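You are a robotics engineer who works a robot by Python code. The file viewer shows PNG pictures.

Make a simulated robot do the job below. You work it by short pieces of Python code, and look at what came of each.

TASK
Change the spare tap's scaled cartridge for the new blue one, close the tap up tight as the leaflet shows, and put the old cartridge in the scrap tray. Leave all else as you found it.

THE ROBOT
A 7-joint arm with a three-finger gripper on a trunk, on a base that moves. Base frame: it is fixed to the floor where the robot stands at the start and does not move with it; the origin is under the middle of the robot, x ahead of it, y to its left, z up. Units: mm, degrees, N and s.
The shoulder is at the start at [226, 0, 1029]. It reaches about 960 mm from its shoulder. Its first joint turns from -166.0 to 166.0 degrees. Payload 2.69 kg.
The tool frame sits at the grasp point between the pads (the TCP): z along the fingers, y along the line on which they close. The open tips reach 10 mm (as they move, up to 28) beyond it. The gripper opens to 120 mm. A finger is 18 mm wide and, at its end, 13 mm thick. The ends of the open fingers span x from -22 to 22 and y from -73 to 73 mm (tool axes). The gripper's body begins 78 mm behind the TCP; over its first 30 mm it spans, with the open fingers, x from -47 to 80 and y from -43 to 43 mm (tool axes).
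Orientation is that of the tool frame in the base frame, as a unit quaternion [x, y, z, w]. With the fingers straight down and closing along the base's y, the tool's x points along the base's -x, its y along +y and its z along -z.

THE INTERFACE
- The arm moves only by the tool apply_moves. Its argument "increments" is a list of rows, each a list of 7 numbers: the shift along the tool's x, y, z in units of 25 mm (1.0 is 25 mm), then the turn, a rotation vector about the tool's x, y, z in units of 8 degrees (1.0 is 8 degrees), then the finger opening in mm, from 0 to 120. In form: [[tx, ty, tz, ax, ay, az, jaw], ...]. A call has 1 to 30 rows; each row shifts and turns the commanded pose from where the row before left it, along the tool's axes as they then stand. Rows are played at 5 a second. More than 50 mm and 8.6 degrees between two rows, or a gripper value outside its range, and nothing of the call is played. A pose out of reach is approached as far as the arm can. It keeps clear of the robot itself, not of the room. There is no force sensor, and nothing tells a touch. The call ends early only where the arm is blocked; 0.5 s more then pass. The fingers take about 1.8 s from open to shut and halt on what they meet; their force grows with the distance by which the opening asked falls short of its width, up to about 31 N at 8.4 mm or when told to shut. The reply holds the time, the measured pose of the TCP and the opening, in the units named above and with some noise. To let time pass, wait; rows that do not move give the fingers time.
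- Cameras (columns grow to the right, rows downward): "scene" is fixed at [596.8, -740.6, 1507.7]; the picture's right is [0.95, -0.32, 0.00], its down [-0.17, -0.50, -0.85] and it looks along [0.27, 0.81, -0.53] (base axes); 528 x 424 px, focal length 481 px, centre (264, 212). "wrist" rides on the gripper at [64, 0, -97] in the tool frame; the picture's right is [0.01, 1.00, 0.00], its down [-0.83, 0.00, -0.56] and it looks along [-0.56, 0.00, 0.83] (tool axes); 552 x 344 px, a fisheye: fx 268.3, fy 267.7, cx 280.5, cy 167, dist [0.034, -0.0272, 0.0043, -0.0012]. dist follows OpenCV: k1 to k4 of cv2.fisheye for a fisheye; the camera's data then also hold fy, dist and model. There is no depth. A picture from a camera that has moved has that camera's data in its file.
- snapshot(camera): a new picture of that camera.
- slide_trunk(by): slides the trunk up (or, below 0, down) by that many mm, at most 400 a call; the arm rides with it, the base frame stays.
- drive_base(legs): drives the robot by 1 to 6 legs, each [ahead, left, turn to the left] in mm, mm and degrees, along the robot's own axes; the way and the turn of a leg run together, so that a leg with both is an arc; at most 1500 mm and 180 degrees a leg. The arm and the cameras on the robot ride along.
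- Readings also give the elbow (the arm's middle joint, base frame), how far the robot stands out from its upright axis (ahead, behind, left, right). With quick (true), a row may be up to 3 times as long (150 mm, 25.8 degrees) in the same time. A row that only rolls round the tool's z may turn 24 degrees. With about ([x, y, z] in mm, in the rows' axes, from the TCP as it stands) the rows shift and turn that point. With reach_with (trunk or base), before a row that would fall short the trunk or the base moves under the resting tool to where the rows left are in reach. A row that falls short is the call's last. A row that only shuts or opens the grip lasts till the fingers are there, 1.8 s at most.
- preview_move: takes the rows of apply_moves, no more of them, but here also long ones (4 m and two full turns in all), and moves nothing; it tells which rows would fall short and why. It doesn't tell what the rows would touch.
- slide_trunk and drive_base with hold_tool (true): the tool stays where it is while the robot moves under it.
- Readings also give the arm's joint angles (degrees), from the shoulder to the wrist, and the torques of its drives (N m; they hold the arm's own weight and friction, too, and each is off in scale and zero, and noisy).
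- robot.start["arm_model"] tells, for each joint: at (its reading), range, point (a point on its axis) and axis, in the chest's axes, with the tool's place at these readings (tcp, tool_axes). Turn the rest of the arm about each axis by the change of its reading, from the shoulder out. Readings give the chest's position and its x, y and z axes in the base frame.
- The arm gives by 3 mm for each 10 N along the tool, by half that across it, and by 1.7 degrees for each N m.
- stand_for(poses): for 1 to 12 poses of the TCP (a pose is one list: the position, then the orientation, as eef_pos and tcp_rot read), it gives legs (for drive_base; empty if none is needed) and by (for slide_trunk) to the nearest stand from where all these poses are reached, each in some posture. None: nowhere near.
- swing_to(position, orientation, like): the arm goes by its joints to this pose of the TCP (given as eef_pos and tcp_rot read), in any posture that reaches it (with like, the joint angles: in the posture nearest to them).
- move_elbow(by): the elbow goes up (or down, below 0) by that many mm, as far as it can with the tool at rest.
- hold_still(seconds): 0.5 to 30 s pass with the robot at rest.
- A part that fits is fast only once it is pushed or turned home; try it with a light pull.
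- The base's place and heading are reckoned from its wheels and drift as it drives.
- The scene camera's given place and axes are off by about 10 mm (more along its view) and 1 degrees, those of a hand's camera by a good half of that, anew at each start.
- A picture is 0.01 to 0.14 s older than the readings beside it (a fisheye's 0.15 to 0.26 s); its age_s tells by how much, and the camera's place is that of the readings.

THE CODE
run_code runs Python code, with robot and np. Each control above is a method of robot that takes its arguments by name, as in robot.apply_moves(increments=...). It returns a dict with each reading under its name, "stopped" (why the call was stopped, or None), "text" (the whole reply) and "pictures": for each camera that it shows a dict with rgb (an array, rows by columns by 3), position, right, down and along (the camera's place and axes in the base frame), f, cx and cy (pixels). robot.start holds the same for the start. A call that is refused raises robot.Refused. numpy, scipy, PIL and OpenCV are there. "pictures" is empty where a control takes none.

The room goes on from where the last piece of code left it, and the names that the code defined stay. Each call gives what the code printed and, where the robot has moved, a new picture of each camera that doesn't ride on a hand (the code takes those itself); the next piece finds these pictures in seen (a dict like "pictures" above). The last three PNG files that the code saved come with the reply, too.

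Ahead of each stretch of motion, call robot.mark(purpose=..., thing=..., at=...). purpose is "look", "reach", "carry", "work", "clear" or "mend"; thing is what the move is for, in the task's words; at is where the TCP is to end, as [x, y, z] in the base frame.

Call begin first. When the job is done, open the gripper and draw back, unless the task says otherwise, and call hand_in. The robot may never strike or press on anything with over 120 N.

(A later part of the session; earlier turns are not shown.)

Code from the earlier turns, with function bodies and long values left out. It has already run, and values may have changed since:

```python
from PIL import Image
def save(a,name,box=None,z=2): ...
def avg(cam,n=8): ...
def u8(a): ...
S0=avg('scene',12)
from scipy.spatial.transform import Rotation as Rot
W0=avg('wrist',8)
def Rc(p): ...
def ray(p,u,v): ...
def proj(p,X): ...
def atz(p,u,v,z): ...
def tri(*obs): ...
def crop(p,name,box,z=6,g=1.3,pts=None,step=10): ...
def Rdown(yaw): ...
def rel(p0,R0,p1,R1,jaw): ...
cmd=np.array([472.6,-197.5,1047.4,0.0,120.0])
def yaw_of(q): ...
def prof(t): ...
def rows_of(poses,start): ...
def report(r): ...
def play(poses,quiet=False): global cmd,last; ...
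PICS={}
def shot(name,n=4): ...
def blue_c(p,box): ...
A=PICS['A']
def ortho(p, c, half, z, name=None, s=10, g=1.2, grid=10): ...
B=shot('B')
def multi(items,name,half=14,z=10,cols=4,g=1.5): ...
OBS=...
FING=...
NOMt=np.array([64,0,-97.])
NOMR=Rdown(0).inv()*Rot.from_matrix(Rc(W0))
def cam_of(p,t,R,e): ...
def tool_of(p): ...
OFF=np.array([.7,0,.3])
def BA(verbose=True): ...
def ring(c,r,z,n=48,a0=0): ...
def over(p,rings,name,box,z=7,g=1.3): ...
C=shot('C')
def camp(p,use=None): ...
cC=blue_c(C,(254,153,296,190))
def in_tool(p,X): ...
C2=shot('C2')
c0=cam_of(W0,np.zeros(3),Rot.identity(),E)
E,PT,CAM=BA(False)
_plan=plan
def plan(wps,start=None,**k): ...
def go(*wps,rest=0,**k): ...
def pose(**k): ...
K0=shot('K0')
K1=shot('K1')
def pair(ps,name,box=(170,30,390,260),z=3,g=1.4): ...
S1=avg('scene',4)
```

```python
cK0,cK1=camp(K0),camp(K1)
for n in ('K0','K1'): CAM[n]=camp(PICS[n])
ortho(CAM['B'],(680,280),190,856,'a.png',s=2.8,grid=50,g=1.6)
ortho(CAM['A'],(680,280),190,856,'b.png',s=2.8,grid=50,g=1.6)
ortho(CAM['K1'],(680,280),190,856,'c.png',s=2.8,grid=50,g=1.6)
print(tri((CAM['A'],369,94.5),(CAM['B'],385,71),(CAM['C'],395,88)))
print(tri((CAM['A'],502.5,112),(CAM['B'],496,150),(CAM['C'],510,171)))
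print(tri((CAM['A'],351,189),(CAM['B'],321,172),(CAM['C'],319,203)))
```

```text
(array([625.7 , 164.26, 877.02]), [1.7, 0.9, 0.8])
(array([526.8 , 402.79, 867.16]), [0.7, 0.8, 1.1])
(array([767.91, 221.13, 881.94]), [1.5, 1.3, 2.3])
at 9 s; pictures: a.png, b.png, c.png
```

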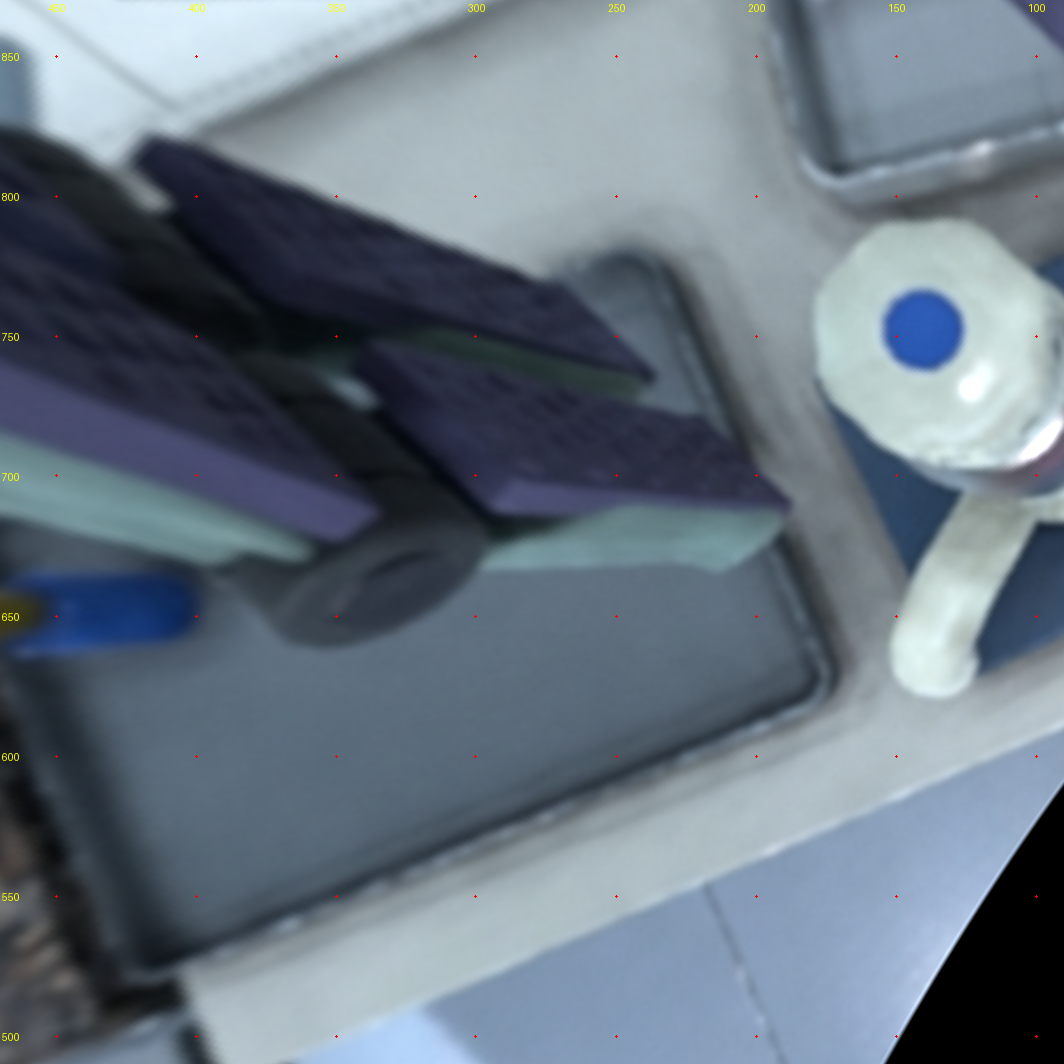

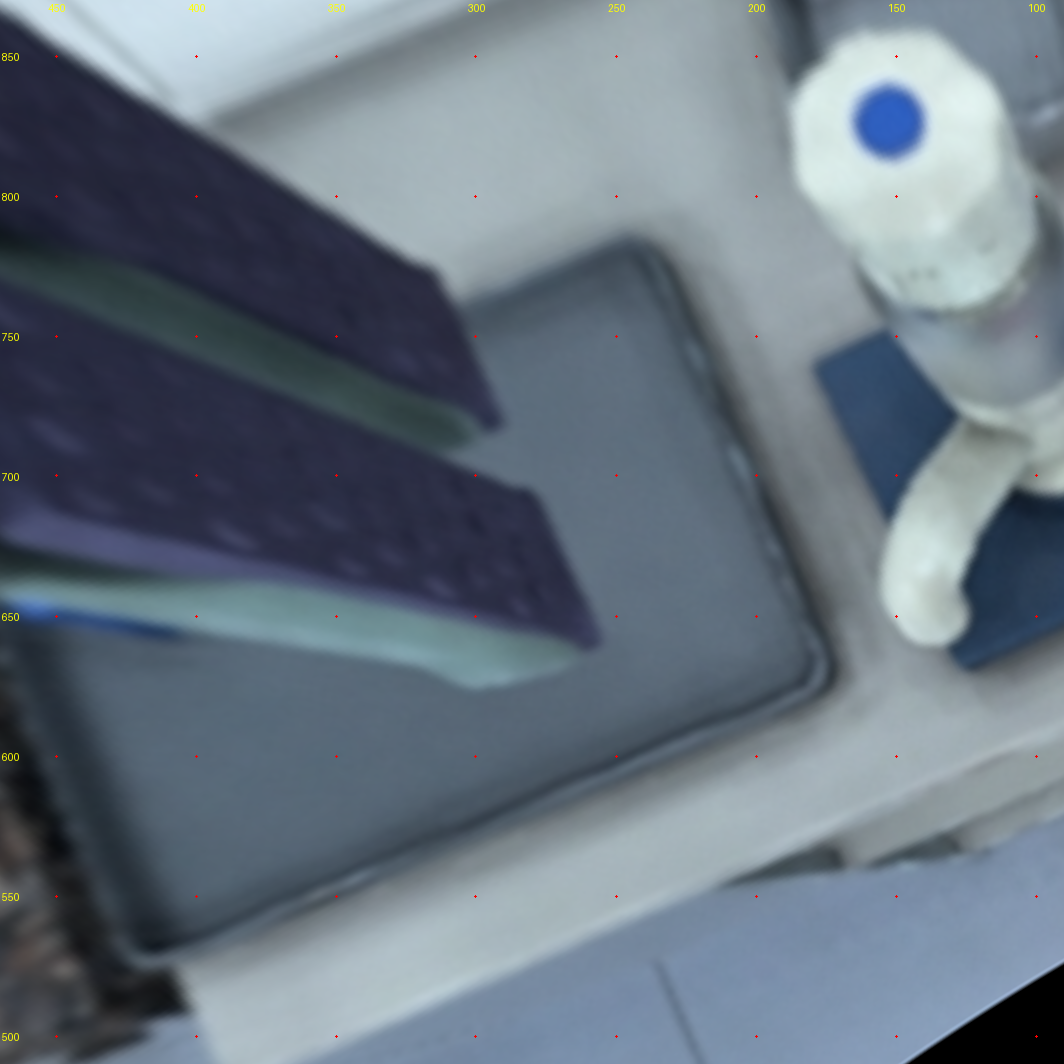

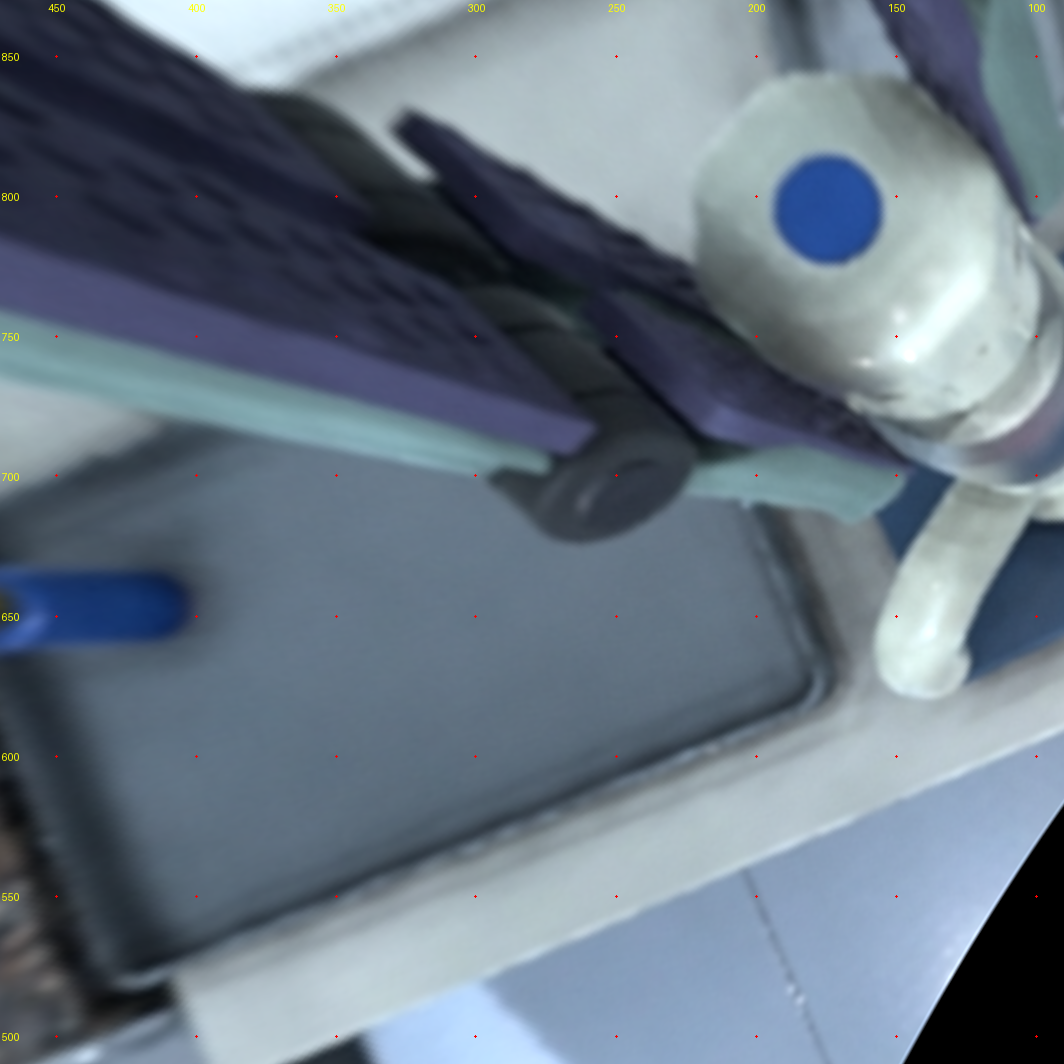

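```python
robot.mark(purpose="carry",thing="the knob, to the parts tray",at=[585,345,892])
go((None,None,1070,None,None,16),(585,345,1040,None,None,40,.4),(585,345,925,None,None,28,.55),rest=1)
K2=shot('K2'); CAM['K2']=camp(K2); S2=avg('scene',6)
crop(K2,'a.png',(0,0,552,344),2.6,1.4,step=20)
crop(S2,'b.png',(90,130,250,305),6,1.4)
```

```text
t 11.7 cmd [585.  345.  925.   46.5  28. ] meas [583.7, 346.5, 925.0] d [-1.3  1.5  0. ] dyaw 0.17 tilt 0.05 0.11 gap 40.7 stop None
   q [-95.6, 101.1, 79.8, 100.6, -102.8, -97.8, -53.4] tq [0.18, 16.21, -10.15, -1.12, 0.11, 0.09, 0.05] chest z 1029.1
at 12 s; pictures: scene, a.png, b.png
```

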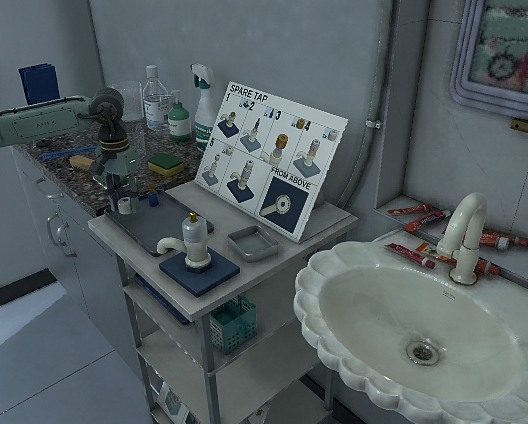

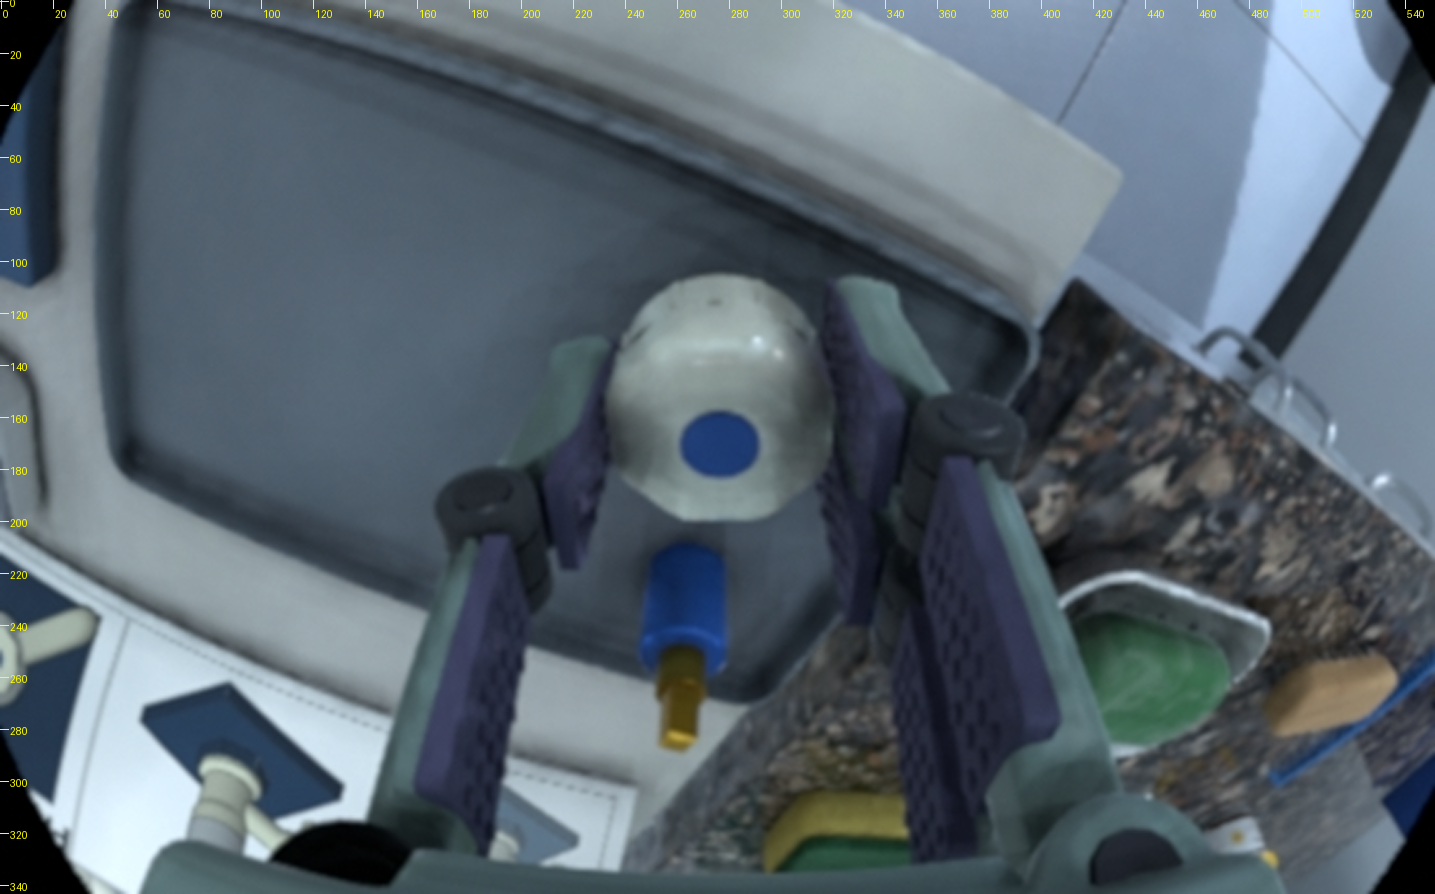

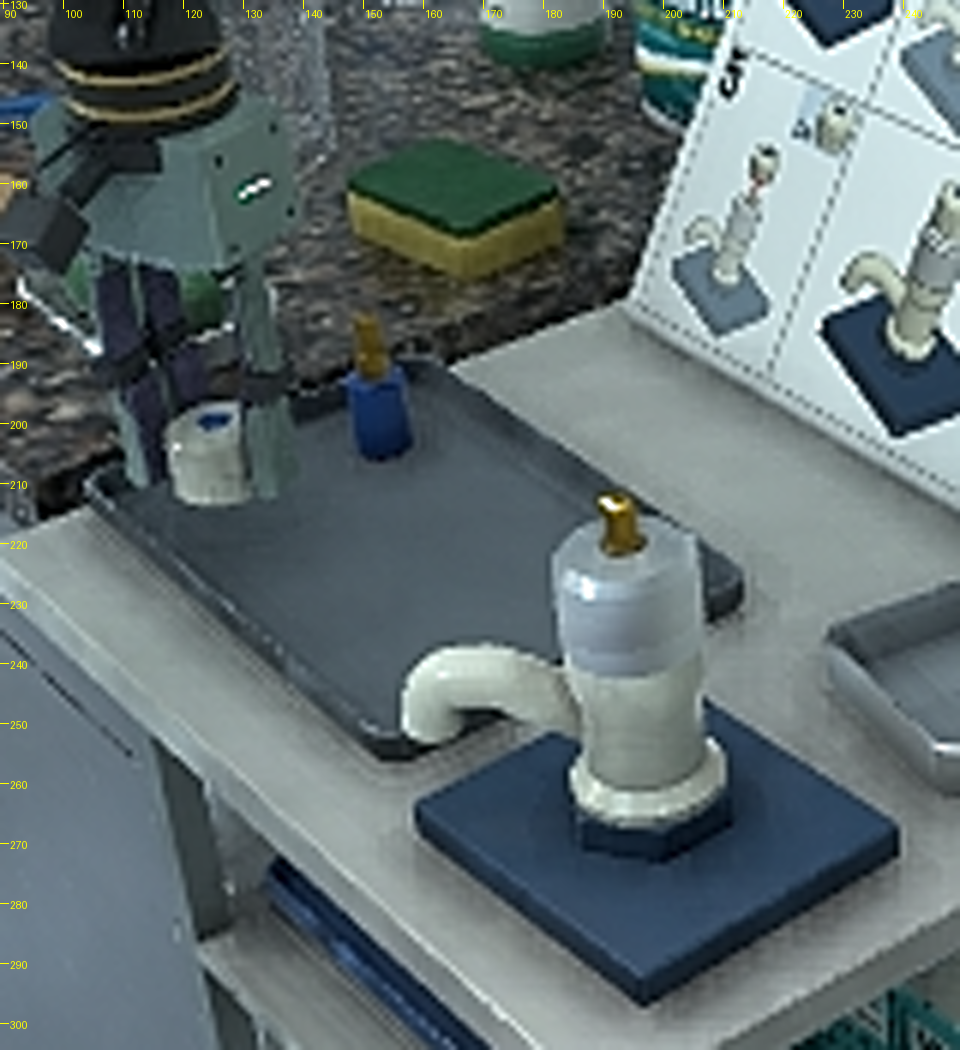

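```python
crop(K2,'a.png',(230,195,295,300),10,1.7,step=5)
crop(K0,'b.png',(425,195,490,265),12,1.7,step=5)
multi([(K2,431.5,67),(K0,524.5,144.5),(B,509.3,125.3),(A,507.3,84),(K2,244.5,302),(K2,88,262),(K0,308,262.5),(B,309.2,235.8),(K2,54,276),(K0,280,278.5),(K2,132.5,303),(K0,342,286.5)],'c.png',cols=4,half=12,z=10,g=1.3)
```

```text
at 12 s; pictures: a.png, b.png, c.png
```

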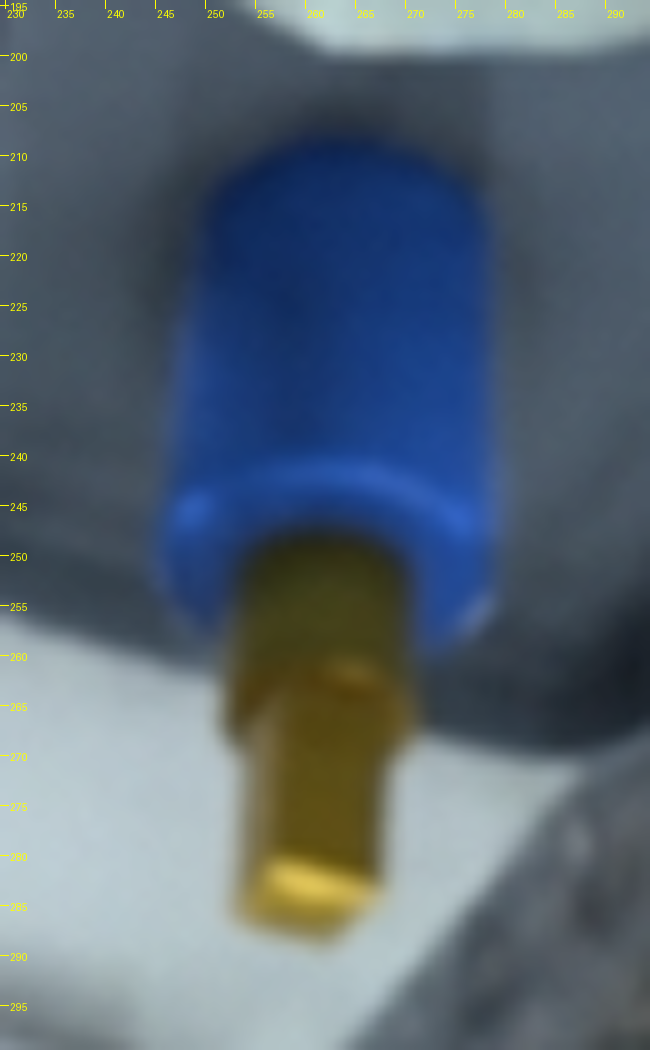

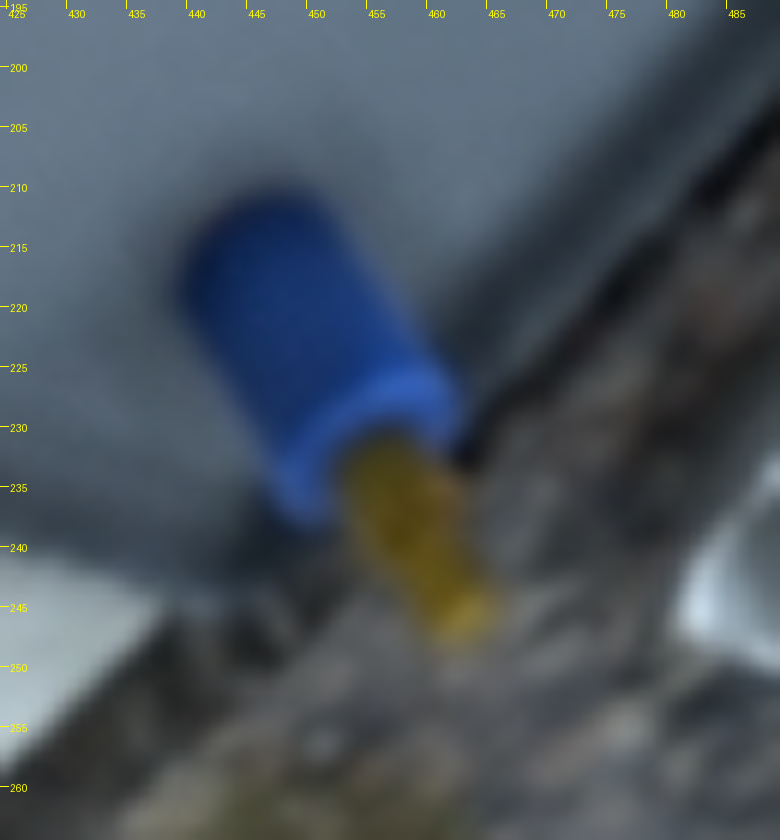

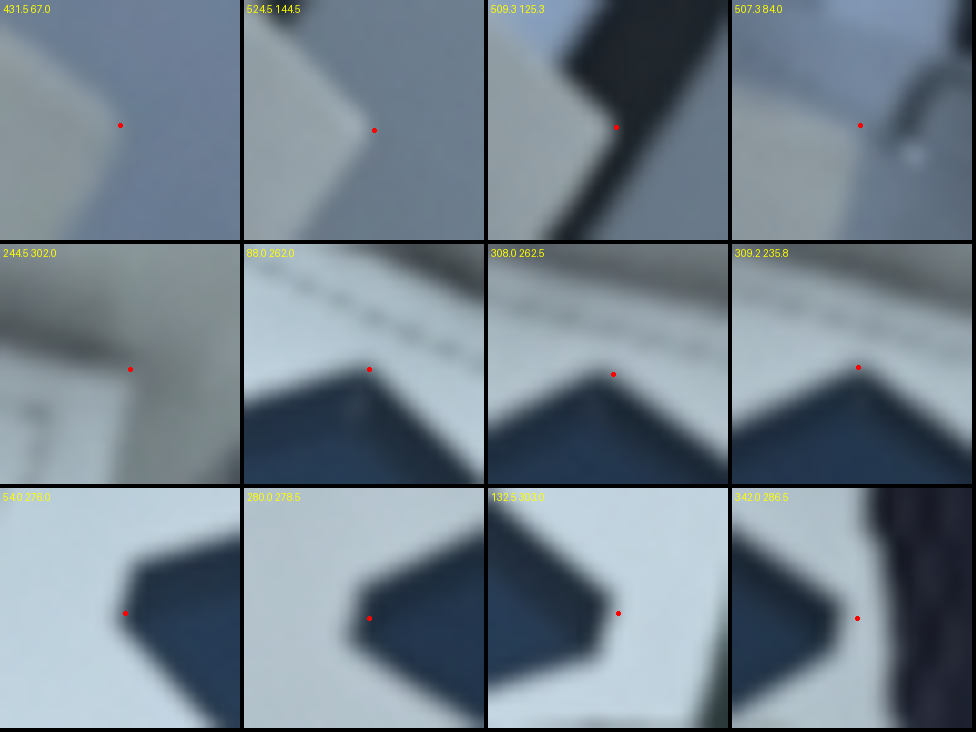

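```python
OBS['tc2'].update(K2=(432.2,67),K0=(524.3,144.3))
OBS['p1'].update(K2=(88,261.6),K0=(307.4,261.8))
OBS['p2'].update(K2=(53.8,274),K0=(278.3,278.3))
OBS['p3'].update(K2=(130.9,304.3),K0=(340.3,287.2))
OBS['dot']['K0']=(276.37,170.7)
OBS['ntop']={'K2':(260,285),'K0':(462.6,245.6)}
OBS['ldot']['K0']=blue_c(K0,(203,265,219,281))[:2]
OBS['ldot']['C']=blue_c(C,(201,265,217,281))[:2]
E,PT,CAM=BA()
cn=PT['ntop'][:2]
RN=[ring(cn,11.5,858),ring(cn,11.5,890),ring(cn,6,890),ring(cn,6,903),ring(cn,5.6,PT['ntop'][2],4,24+45)]
over(CAM['K2'],RN,'a.png',(230,195,295,300),10,1.7)
over(CAM['K0'],RN,'b.png',(425,195,490,265),12,1.7)
```

```text
e [ 4.    1.7   2.49  0.09  0.01 -0.05] sd [0.43 0.42 0.6  0.21 0.15 0.1 ] finger [ 9.01 12.79] tipz {'A': np.float64(10.0), 'B': np.float64(25.0)} rms 0.8929201941187281
{'A': [-0.02, -0.23, -0.89, 0.04, 0.02, -0.04], 'B': [-0.12, -0.07, 0.07, -0.03, 0.09, -0.24], 'C': [0.34, -0.1, 0.01, 0.02, 0.03, 0.02], 'K0': [-0.04, 0.38, 0.25, -0.02, -0.01, 0.03], 'K2': [-0.14, 0.08, 0.05, -0.02, -0.08, 0.13], 'W0': [0.02, -0.01, 0.15, -0.01, -0.06, -0.02]}
dot [ 708.59   85.82 1020.95] [0.77 0.71 1.58]
ldot [941.18 195.13 918.67] [5.23 3.03 4.28]
fdot [906.82 344.31 969.42] [4.95 5.7  3.99]
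s1 [938.93 136.86 874.93] [9.82 3.72 9.98]
s2 [893.15 239.61 874.24] [ 8.76  7.58 10.64]
s3 [941.08 260.4  962.76] [8.71 6.69 6.43]
s4 [969.62 145.2  974.  ] [20.33  7.23 12.87]
p1 [863.16 312.3  873.41] [1.34 1.33 1.61]
p2 [894.7  282.23 903.07] [1.27 1.35 1.63]
p3 [849.82 378.78 898.16] [1.21 1.42 1.57]
plate [788.07  49.52 876.72] [2.24 0.72 4.32]
pipe [1234.56 -125.96  -12.69] [16.03  4.98 28.06]
tc2 [482.97 387.58 855.82] [1.13 1.85 2.63]
tc1 [665.26 -36.64 853.09] [1.3  0.89 2.71]
tile [ 934.15 -294.51   16.5 ] [10.23  6.66 25.72]
ntop [655.39 404.5  923.57] [1.02 1.14 1.2 ]
at 12 s; pictures: a.png, b.png
```

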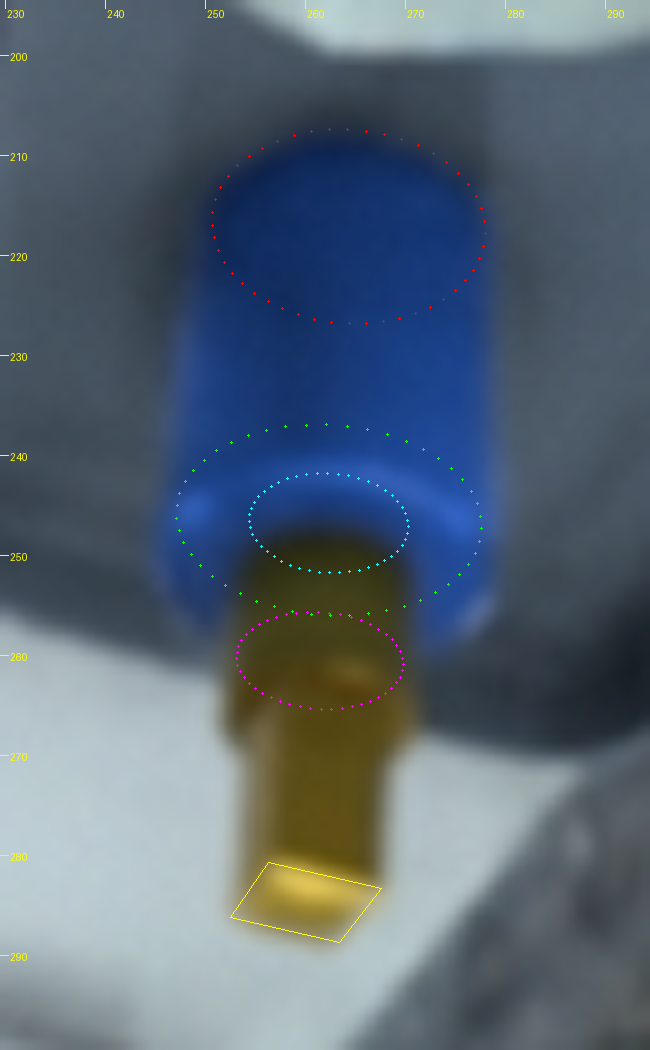

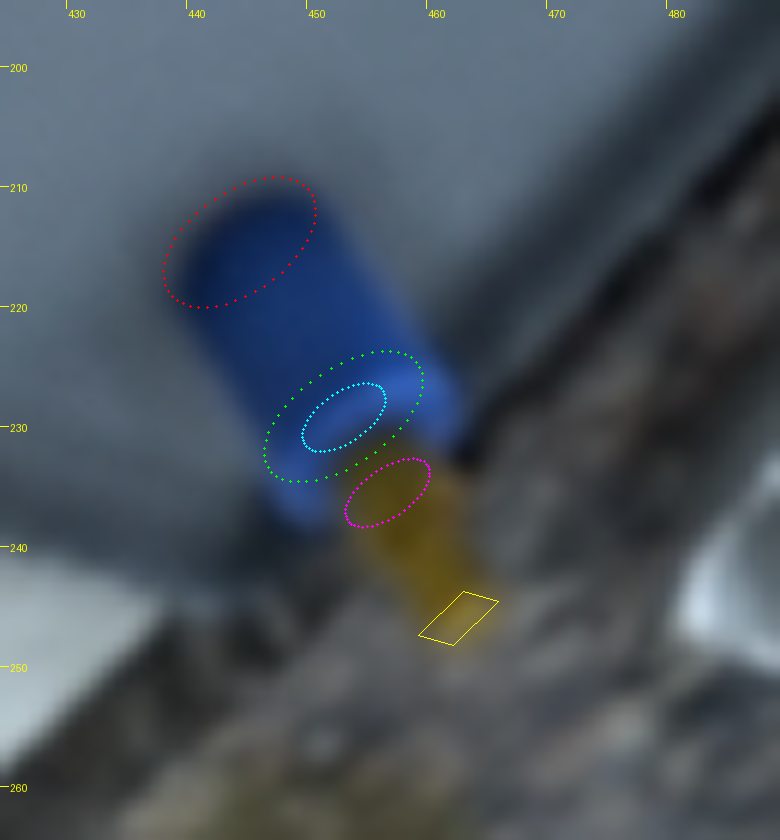

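```python
go((None,None,897,None,None,12),(None,None,891,None,None,3,.4),rest=1)
K3=shot('K3'); KNOB_TRAY=cmd.copy()
robot.mark(purpose="clear",thing="the knob",at=[585,345,960])
play([pose(jaw=60)])
K4=shot('K4')
robot.mark(purpose="reach",thing="the tap's shroud",at=[708,86,989])
go((None,None,1065,None,None,32),(708.3,85.7,1065,24,68,40,.55),(708.3,85.7,1045,24,68,14,.5),rest=1)
H0=shot('H0')
print([blue_c(p,(254,153,296,195)) for p in (K2,K3,K4)])
pair([K3,K4],'a.png')
crop(H0,'b.png',(190,40,370,220),6,1.3)
```

```text
t 13.0 cmd [585.  345.  891.   46.5  28. ] meas [584.8, 344.3, 895.3] d [-0.2 -0.7  4.3] dyaw 0.17 tilt 0.09 0.21 gap 40.7 stop None
   q [-95.7, 99.3, 82.5, 102.0, -100.5, -95.5, -54.0] tq [1.27, 11.49, -5.46, 0.38, -0.03, 0.79, -0.01] chest z 1029.5
t 13.8 cmd [585.  345.  891.   46.5  60. ] meas [584.8, 344.6, 890.8] d [-0.2 -0.4 -0.2] dyaw 0.17 tilt 0.05 0.11 gap 60.2 stop None
   q [-95.7, 98.9, 82.8, 102.3, -100.1, -95.1, -54.1] tq [-0.03, 15.3, -9.24, -0.5, 0.08, -0.11, 0.02] chest z 1027.8
t 17.0 cmd [ 708.3   85.7 1045.    24.    68. ] meas [708.5, 86.6, 1043.8] d [ 0.2  0.9 -1.2] dyaw -0.10 tilt 0.05 0.22 gap 68.6 stop None
   q [-61.7, 114.7, 75.4, 92.3, -115.8, -102.5, -60.5] tq [-0.09, 15.41, -9.82, -2.83, 0.01, 0.05, 0.07] chest z 1029.3
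[(np.float64(276.3975450965179), np.float64(170.78704492363738), np.float64(584.1330049261085)), (np.float64(276.43512498302346), np.float64(170.8121959566468), np.float64(586.5634373203743)), (np.float64(283.25756079408023), np.float64(173.41674896589234), np.float64(572.6803278688525))]
at 17 s; pictures: scene, a.png, b.png
```

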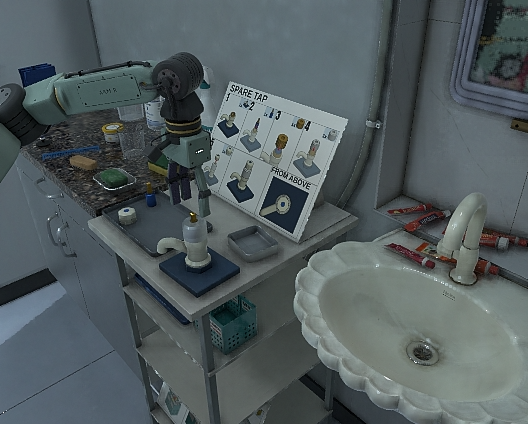

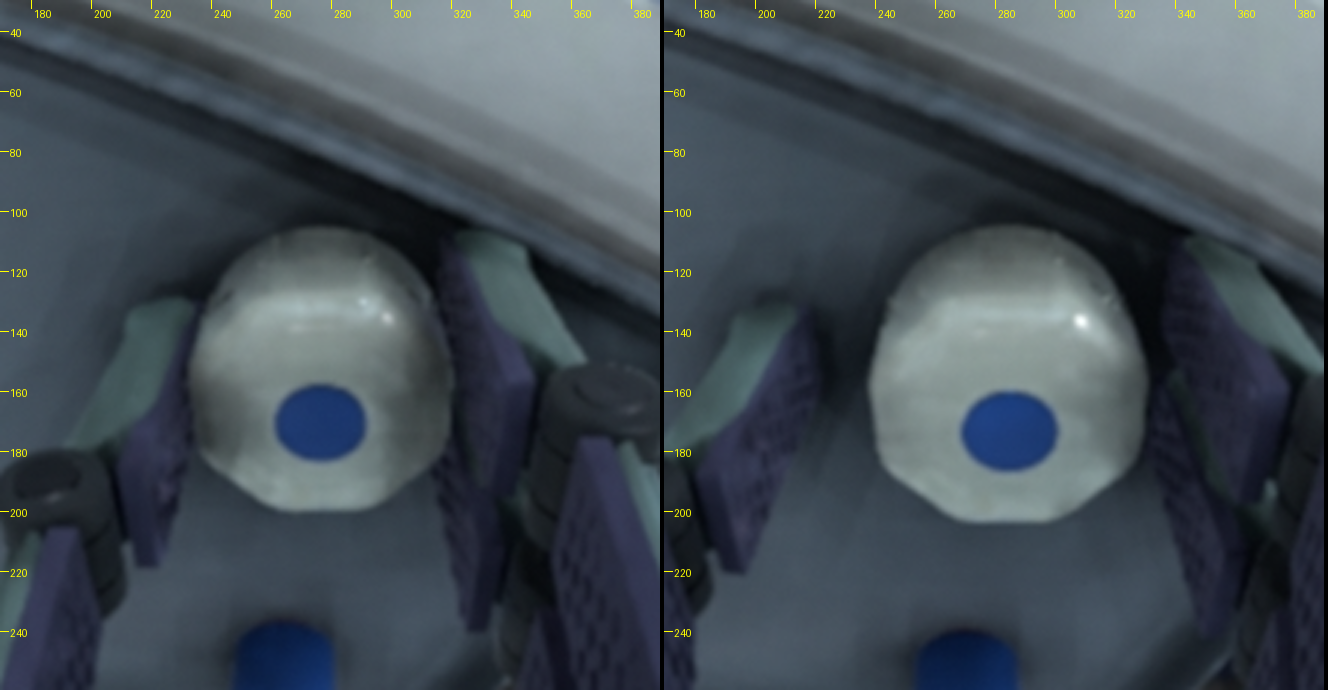

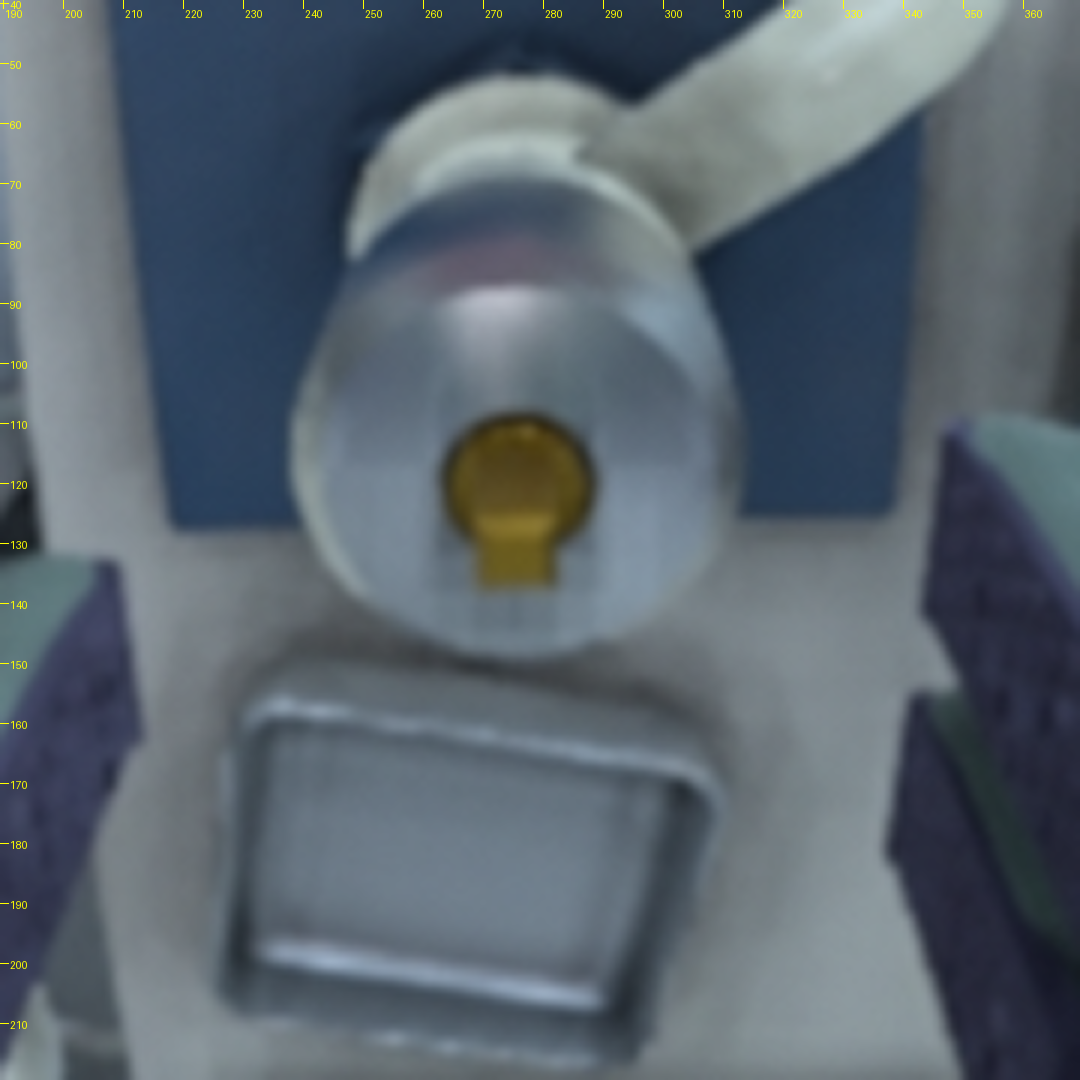

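```python
def ray_axis(p,u,v,c):
    o,d=ray(p,u,v); t=((np.array(c)-o[:2])@d[:2])/(d[:2]@d[:2]); return o+t*d
CAM['H0']=camp(H0); c=PT['dot'][:2]
print(ray_axis(CAM['H0'],275.3,131.2,c),ray_axis(CAM['H0'],275.7,120,c))
RG=[ring(c,5.66,1004,4,69),ring(c,7.5,988),ring(c,21,988),ring(c,24,983),ring(c,24,949)]
over(CAM['H0'],RG,'a.png',(225,45,325,160),9)
```

```text
[ 708.88   85.11 1000.73] [708.89  85.08 984.73]
at 17 s; pictures: a.png
```

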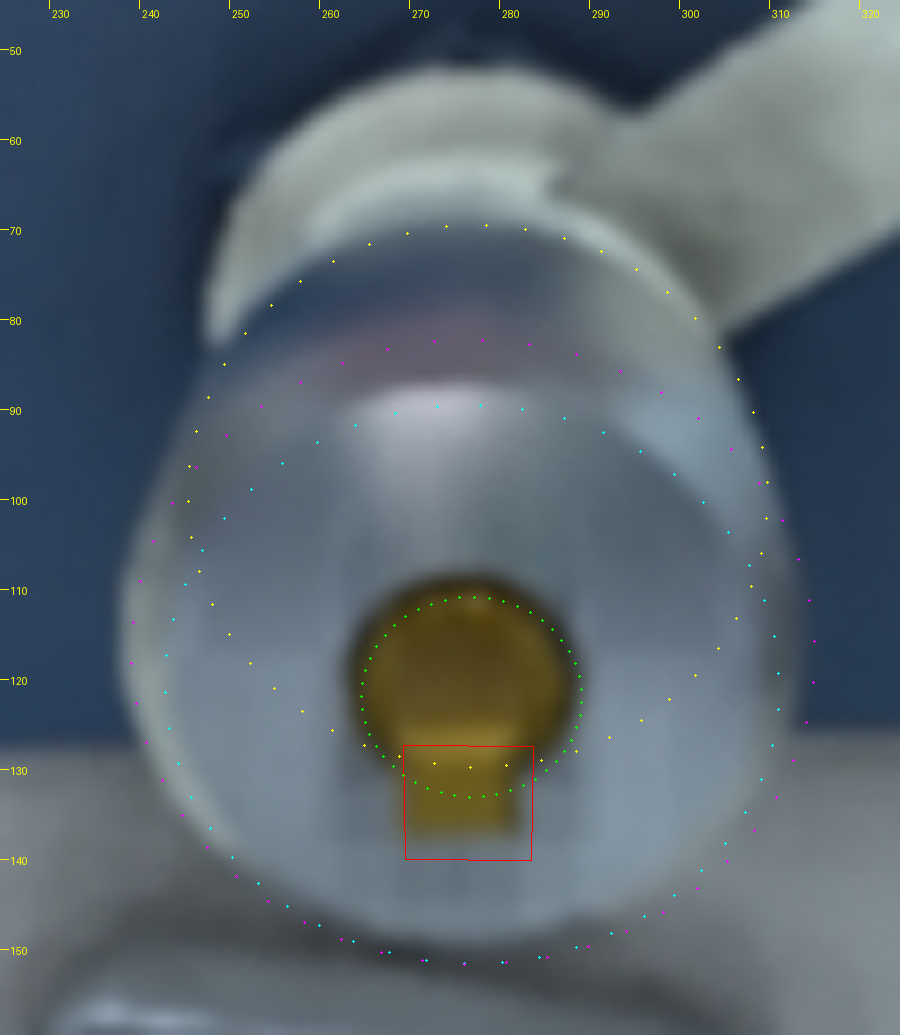

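```python
for n,p in PICS.items():
    Rt=Rdown(p['cmd'][3])
    print(n,p['position']-p['cmd'][:3]-Rt.apply(NOMt),p['eef']-p['cmd'][:3],np.degrees((Rot.from_matrix(Rc(p))*(Rt*NOMR).inv()).as_rotvec()))
go((708.4,85.6,986,24,None,16),rest=1)
H1=shot('H1')
def tool_of(p): return p['cmd'][:3]+OFF,Rdown(p['cmd'][3])
OFF=np.array([.2,.2,0.])
CAM['H1']=camp(H1); CAM['H0']=camp(H0)
crop(H1,'a.png',(180,70,380,270),5,1.3)
```

```text
A [ 0.17 -1.27  0.4 ] [1.2 0.3 1. ] [ 0.03 -0.02  0.  ]
B [ 1.85 -0.38  0.2 ] [2.3 0.4 0.2] [-0.02  0.05  0.27]
W0 [ 0.7 -1.1  1.2] [-0.4  0.3 -0.9] [0. 0. 0.]
C [-1.35 -0.78  0.4 ] [-0.7  0.7 -0.6] [0.09 0.03 0.03]
C2 [-1.35 -0.78  0.4 ] [-0.7  0.7 -0.6] [0.09 0.03 0.03]
K0 [-0.95 -0.68  0.9 ] [ 0.3 -0.3 -0.9] [0.07 0.07 0.09]
K1 [-0.55  0.52  0.7 ] [-0.8  0.7  0.7] [ 0.09 -0.02  0.01]
K2 [-1.55 -0.58  0.1 ] [-1.3  1.5  0. ] [-0.    0.1   0.07]
K3 [-1.35 -0.98  6.2 ] [-0.2 -0.7  4.3] [0.26 0.12 0.1 ]
K4 [ 0.75 -1.08  0.9 ] [-0.2 -0.4 -0.2] [ 0.17 -0.07  0.14]
H0 [-1.13  0.43 -0.3 ] [ 0.2  0.9 -1.2] [ 0.33  0.09 -0.09]
t 18.4 cmd [708.4  85.6 986.   24.   68. ] meas [708.4, 86.6, 986.0] d [0. 1. 0.] dyaw -0.10 tilt 0.05 0.22 gap 68.6 stop None
   q [-62.6, 110.5, 78.9, 97.9, -111.9, -97.7, -62.6] tq [0.0, 15.56, -10.18, -2.55, 0.05, 0.06, -0.02] chest z 1029.4
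at 18 s; pictures: scene, a.png
```

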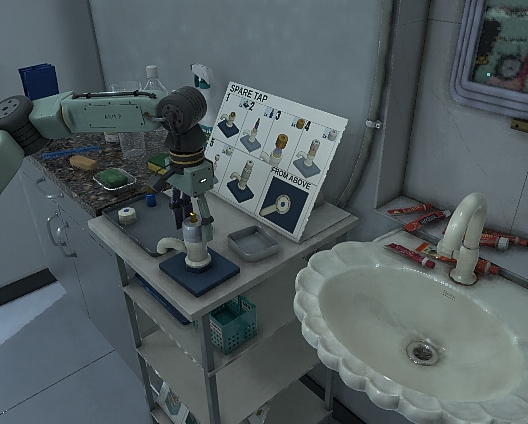

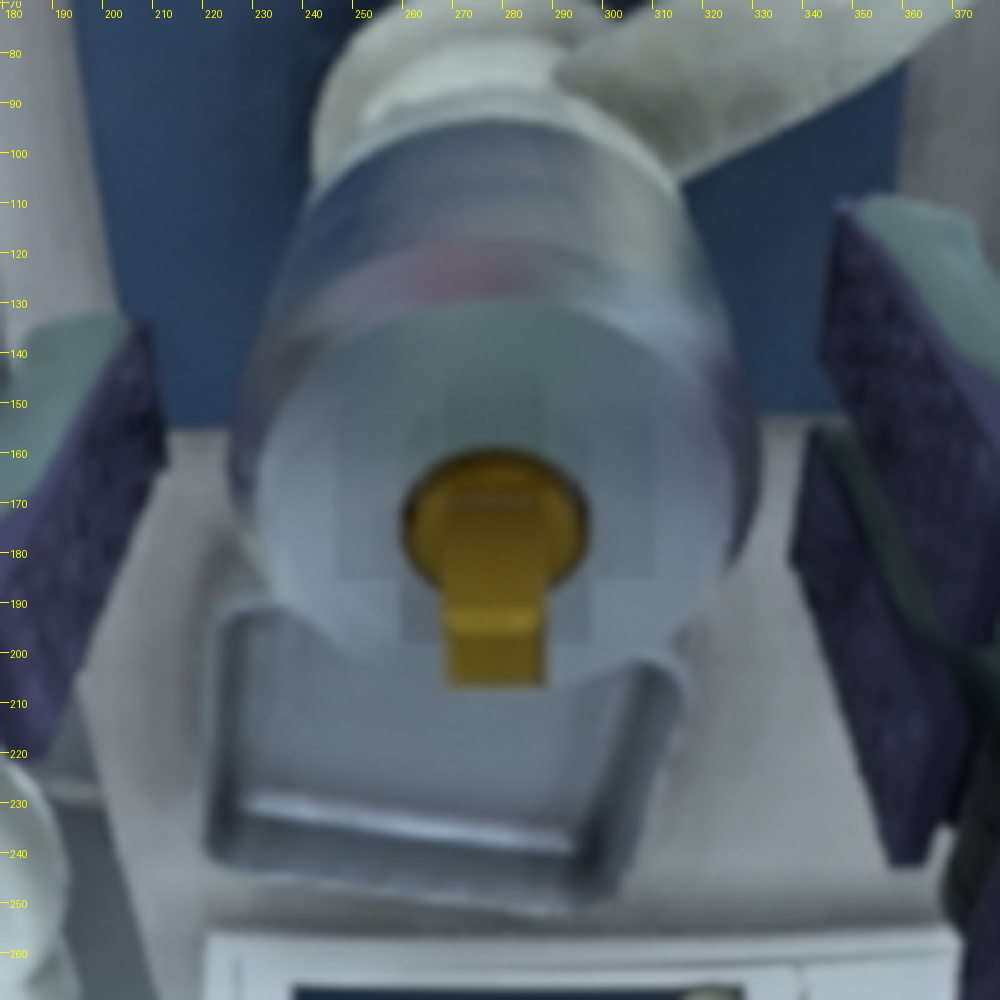

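```python
def tool_cam(p):
    R=Rot.from_matrix(Rc(p))*NOMR.inv(); return np.array(p['position'])-R.apply(NOMt+[0,-0.6,0]),R
for n,p in PICS.items():
    t,R=tool_cam(p); Rt=Rdown(p['cmd'][3])
    print(n,'tool-frame dev: cam',Rt.inv().apply(t-p['cmd'][:3]),'eef',Rt.inv().apply(p['eef']-p['cmd'][:3]))
OBS['stem']={'H0':(275.3,131.2),'H1':(278.6,200)}
OBS['hole']={'H0':(275.7,120),'H1':(278.5,174.3)}
OBS['plate'].update(H0=(217.7,127.8))
_t0=tool_of
for f in (_t0,tool_cam):
    tool_of=f; E,PT,CAM=BA(); 
```

```text
A tool-frame dev: cam [ 0.31 -0.58 -0.43] eef [-1.22 -0.21 -1.  ]
B tool-frame dev: cam [-0.92 -0.67 -0.14] eef [-1.87 -1.39 -0.2 ]
W0 tool-frame dev: cam [-0.7 -0.5 -1.2] eef [0.4 0.3 0.9]
C tool-frame dev: cam [ 1.41  1.21 -0.45] eef [-0.03  0.99  0.6 ]
C2 tool-frame dev: cam [ 1.41  1.21 -0.45] eef [-0.03  0.99  0.6 ]
K0 tool-frame dev: cam [ 1.14  1.09 -0.9 ] eef [ 0.01 -0.42  0.9 ]
K1 tool-frame dev: cam [-0.13  1.44 -0.78] eef [ 0.04  1.06 -0.7 ]
K2 tool-frame dev: cam [ 1.6   1.52 -0.02] eef [-0.19  1.98  0.  ]
K3 tool-frame dev: cam [ 1.45  1.46 -6.33] eef [ 0.65 -0.34 -4.3 ]
K4 tool-frame dev: cam [-0.02 -0.42 -1.09] eef [ 0.43 -0.13  0.2 ]
H0 tool-frame dev: cam [0.77 1.92 0.24] eef [-0.55  0.74  1.2 ]
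H1 tool-frame dev: cam [1.7  1.06 0.25] eef [-0.41  0.91  0.  ]
e [ 4.25  1.86  2.64 -0.05 -0.05 -0.06] sd [0.43 0.41 0.6  0.2  0.15 0.1 ] finger [ 9.01 12.8 ] tipz {'A': np.float64(10.0), 'B': np.float64(25.0)} rms 0.8656558783072015
{'A': [0.15, -0.28, -0.58, 0.05, 0.01, -0.04], 'B': [0.29, -0.15, 0.14, -0.04, 0.06, -0.28], 'C': [-0.3, 0.07, -0.11, 0.01, 0.05, 0.0], 'H0': [0.07, 1.45, 0.15, 0.02, -0.04, 0.01], 'H1': [0.25, -0.79, 0.02, 0.0, 0.0, -0.0], 'K0': [-0.2, 0.11, -0.03, -0.05, -0.01, 0.01], 'K2': [-0.21, 0.07, 0.12, -0.02, -0.08, 0.15], 'W0': [-0.06, 0.07, 0.14, 0.01, -0.04, 0.0]}
dot [ 707.53   85.36 1022.08] [0.79 0.72 1.59]
ldot [940.15 194.61 919.88] [5.26 3.04 4.3 ]
fdot [906.04 343.58 970.39] [4.95 5.69 3.96]
s1 [937.15 136.18 877.08] [9.81 3.68 9.9 ]
s2 [892.35 238.96 875.56] [ 8.83  7.6  10.66]
s3 [940.32 259.91 963.68] [8.8  6.74 6.44]
s4 [966.87 144.2  976.05] [19.97  7.06 12.55]
p1 [862.73 311.76 874.41] [1.34 1.37 1.63]
p2 [894.13 281.74 904.04] [1.3  1.4  1.65]
p3 [849.35 378.03 899.15] [1.21 1.47 1.57]
plate [787.03  49.47 878.25] [2.14 0.65 4.06]
pipe [1236.68 -125.78  -11.44] [15.66  4.79 27.14]
tc2 [483.78 386.6  856.44] [1.14 1.86 2.62]
tc1 [665.08 -36.44 853.77] [1.29 0.87 2.78]
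tile [ 936.97 -294.89   14.86] [10.05  6.53 25.01]
ntop [655.31 403.53 924.12] [1.02 1.13 1.19]
stem [ 709.03   86.52 1000.76] [1.78 1.02 3.08]
hole [710.66  87.07 980.94] [2.08 1.09 4.1 ]
e [ 3.66  1.55  2.28  0.26  0.07 -0.1 ] sd [0.45 0.42 0.61 0.21 0.16 0.1 ] finger [ 9.   12.79] tipz {'A': np.float64(10.0), 'B': np.float64(25.1)} rms 0.9139899690137969
{'A': [-0.21, 0.21, -0.63, 0.05, 0.05, -0.01], 'B': [-0.91, -0.04, 0.08, 0.03, 0.12, -0.45], 'C': [0.41, 0.07, -0.01, 0.05, 0.09, 0.02], 'H0': [0.47, 0.21, 0.39, -0.03, -0.12, -0.0], 'H1': [0.26, -0.9, 0.02, 0.0, 0.0, -0.0], 'K0': [0.23, -0.08, -0.24, -0.09, -0.02, -0.02], 'K2': [-0.34, 0.04, 0.3, -0.02, -0.1, 0.17], 'W0': [-0.18, 0.12, -0.02, -0.04, -0.01, 0.04]}
dot [ 707.17   85.76 1020.95] [0.93 0.75 1.73]
ldot [936.95 194.16 919.68] [5.2  3.04 4.34]
fdot [903.36 343.06 969.44] [4.8  5.54 3.95]
s1 [937.32 137.36 873.53] [9.67 3.68 9.92]
s2 [890.18 239.19 874.23] [ 8.51  7.4  10.44]
s3 [937.41 259.48 962.91] [8.62 6.65 6.43]
s4 [967.83 145.65 972.99] [20.65  7.42 13.19]
p1 [860.64 312.28 872.8 ] [1.38 1.45 1.74]
p2 [892.4  282.4  902.33] [1.36 1.48 1.76]
p3 [847.17 378.7  897.49] [1.23 1.56 1.68]
plate [787.43  49.66 873.6 ] [2.26 0.66 4.44]
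pipe [1227.88 -125.17  -10.18] [15.79  4.98 27.86]
tc2 [480.82 385.63 857.28] [1.18 1.85 2.58]
tc1 [663.19 -36.86 854.48] [1.29 0.88 2.85]
tile [ 929.32 -293.7    18.97] [10.04  6.62 25.36]
ntop [652.49 403.29 923.88] [1.03 1.13 1.25]
stem [708.58  87.09 998.57] [2.06 0.92 3.37]
hole [710.33  87.79 977.95] [2.38 1.03 4.51]
at 18 s; pictures: none, as the robot has not moved
```

```python
def tool_of(p): return (p['cmd'][:3]*1.5+p['eef']+tool_cam(p)[0]+[.4,0,-.4])/3.5,Rdown(p['cmd'][3])
E,PT,CAM=BA(False); print(E,PT['dot'],PT['stem'],PT['ntop'])
play([pose(x=708.1,y=86.3,jaw=56),pose(x=708.1,y=86.3,jaw=38),pose(x=708.1,y=86.3,jaw=38)])
H2=shot('H2'); SHROUD_ON=cmd.copy()
robot.mark(purpose="work",thing="pull the shroud off",at=[708,86,994])
go((None,None,993,None,None,3),rest=1)
H3=shot('H3')
pair([H2,H3],'a.png')
S1=avg('scene',4); pair([S0,S1],'b.png',(140,160,250,305),6)
```

```text
[ 3.93  1.57  2.45  0.12  0.06 -0.05] [ 707.84   85.65 1020.96] [ 708.56   86.5  1000.51] [654.4  403.93 923.58]
t 20.2 cmd [708.1  86.3 986.   24.   38. ] meas [708.5, 86.3, 986.3] d [0.4 0.  0.3] dyaw -0.23 tilt 0.02 0.11 gap 48.0 stop None
   q [-62.7, 110.4, 78.9, 97.8, -111.9, -97.7, -62.4] tq [-0.66, 15.89, -9.24, -2.69, 0.17, -0.6, -0.05] chest z 1029.4
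t 21.3 cmd [708.1  86.3 993.   24.   38. ] meas [707.6, 86.9, 991.9] d [-0.5  0.6 -1.1] dyaw -0.10 tilt -0.06 0.25 gap 48.0 stop None
   q [-62.8, 110.8, 78.2, 97.5, -112.2, -98.3, -62.4] tq [-0.05, 16.68, -9.84, -2.78, -0.19, -0.76, 0.01] chest z 1029.3
at 21 s; pictures: scene, a.png, b.png
```

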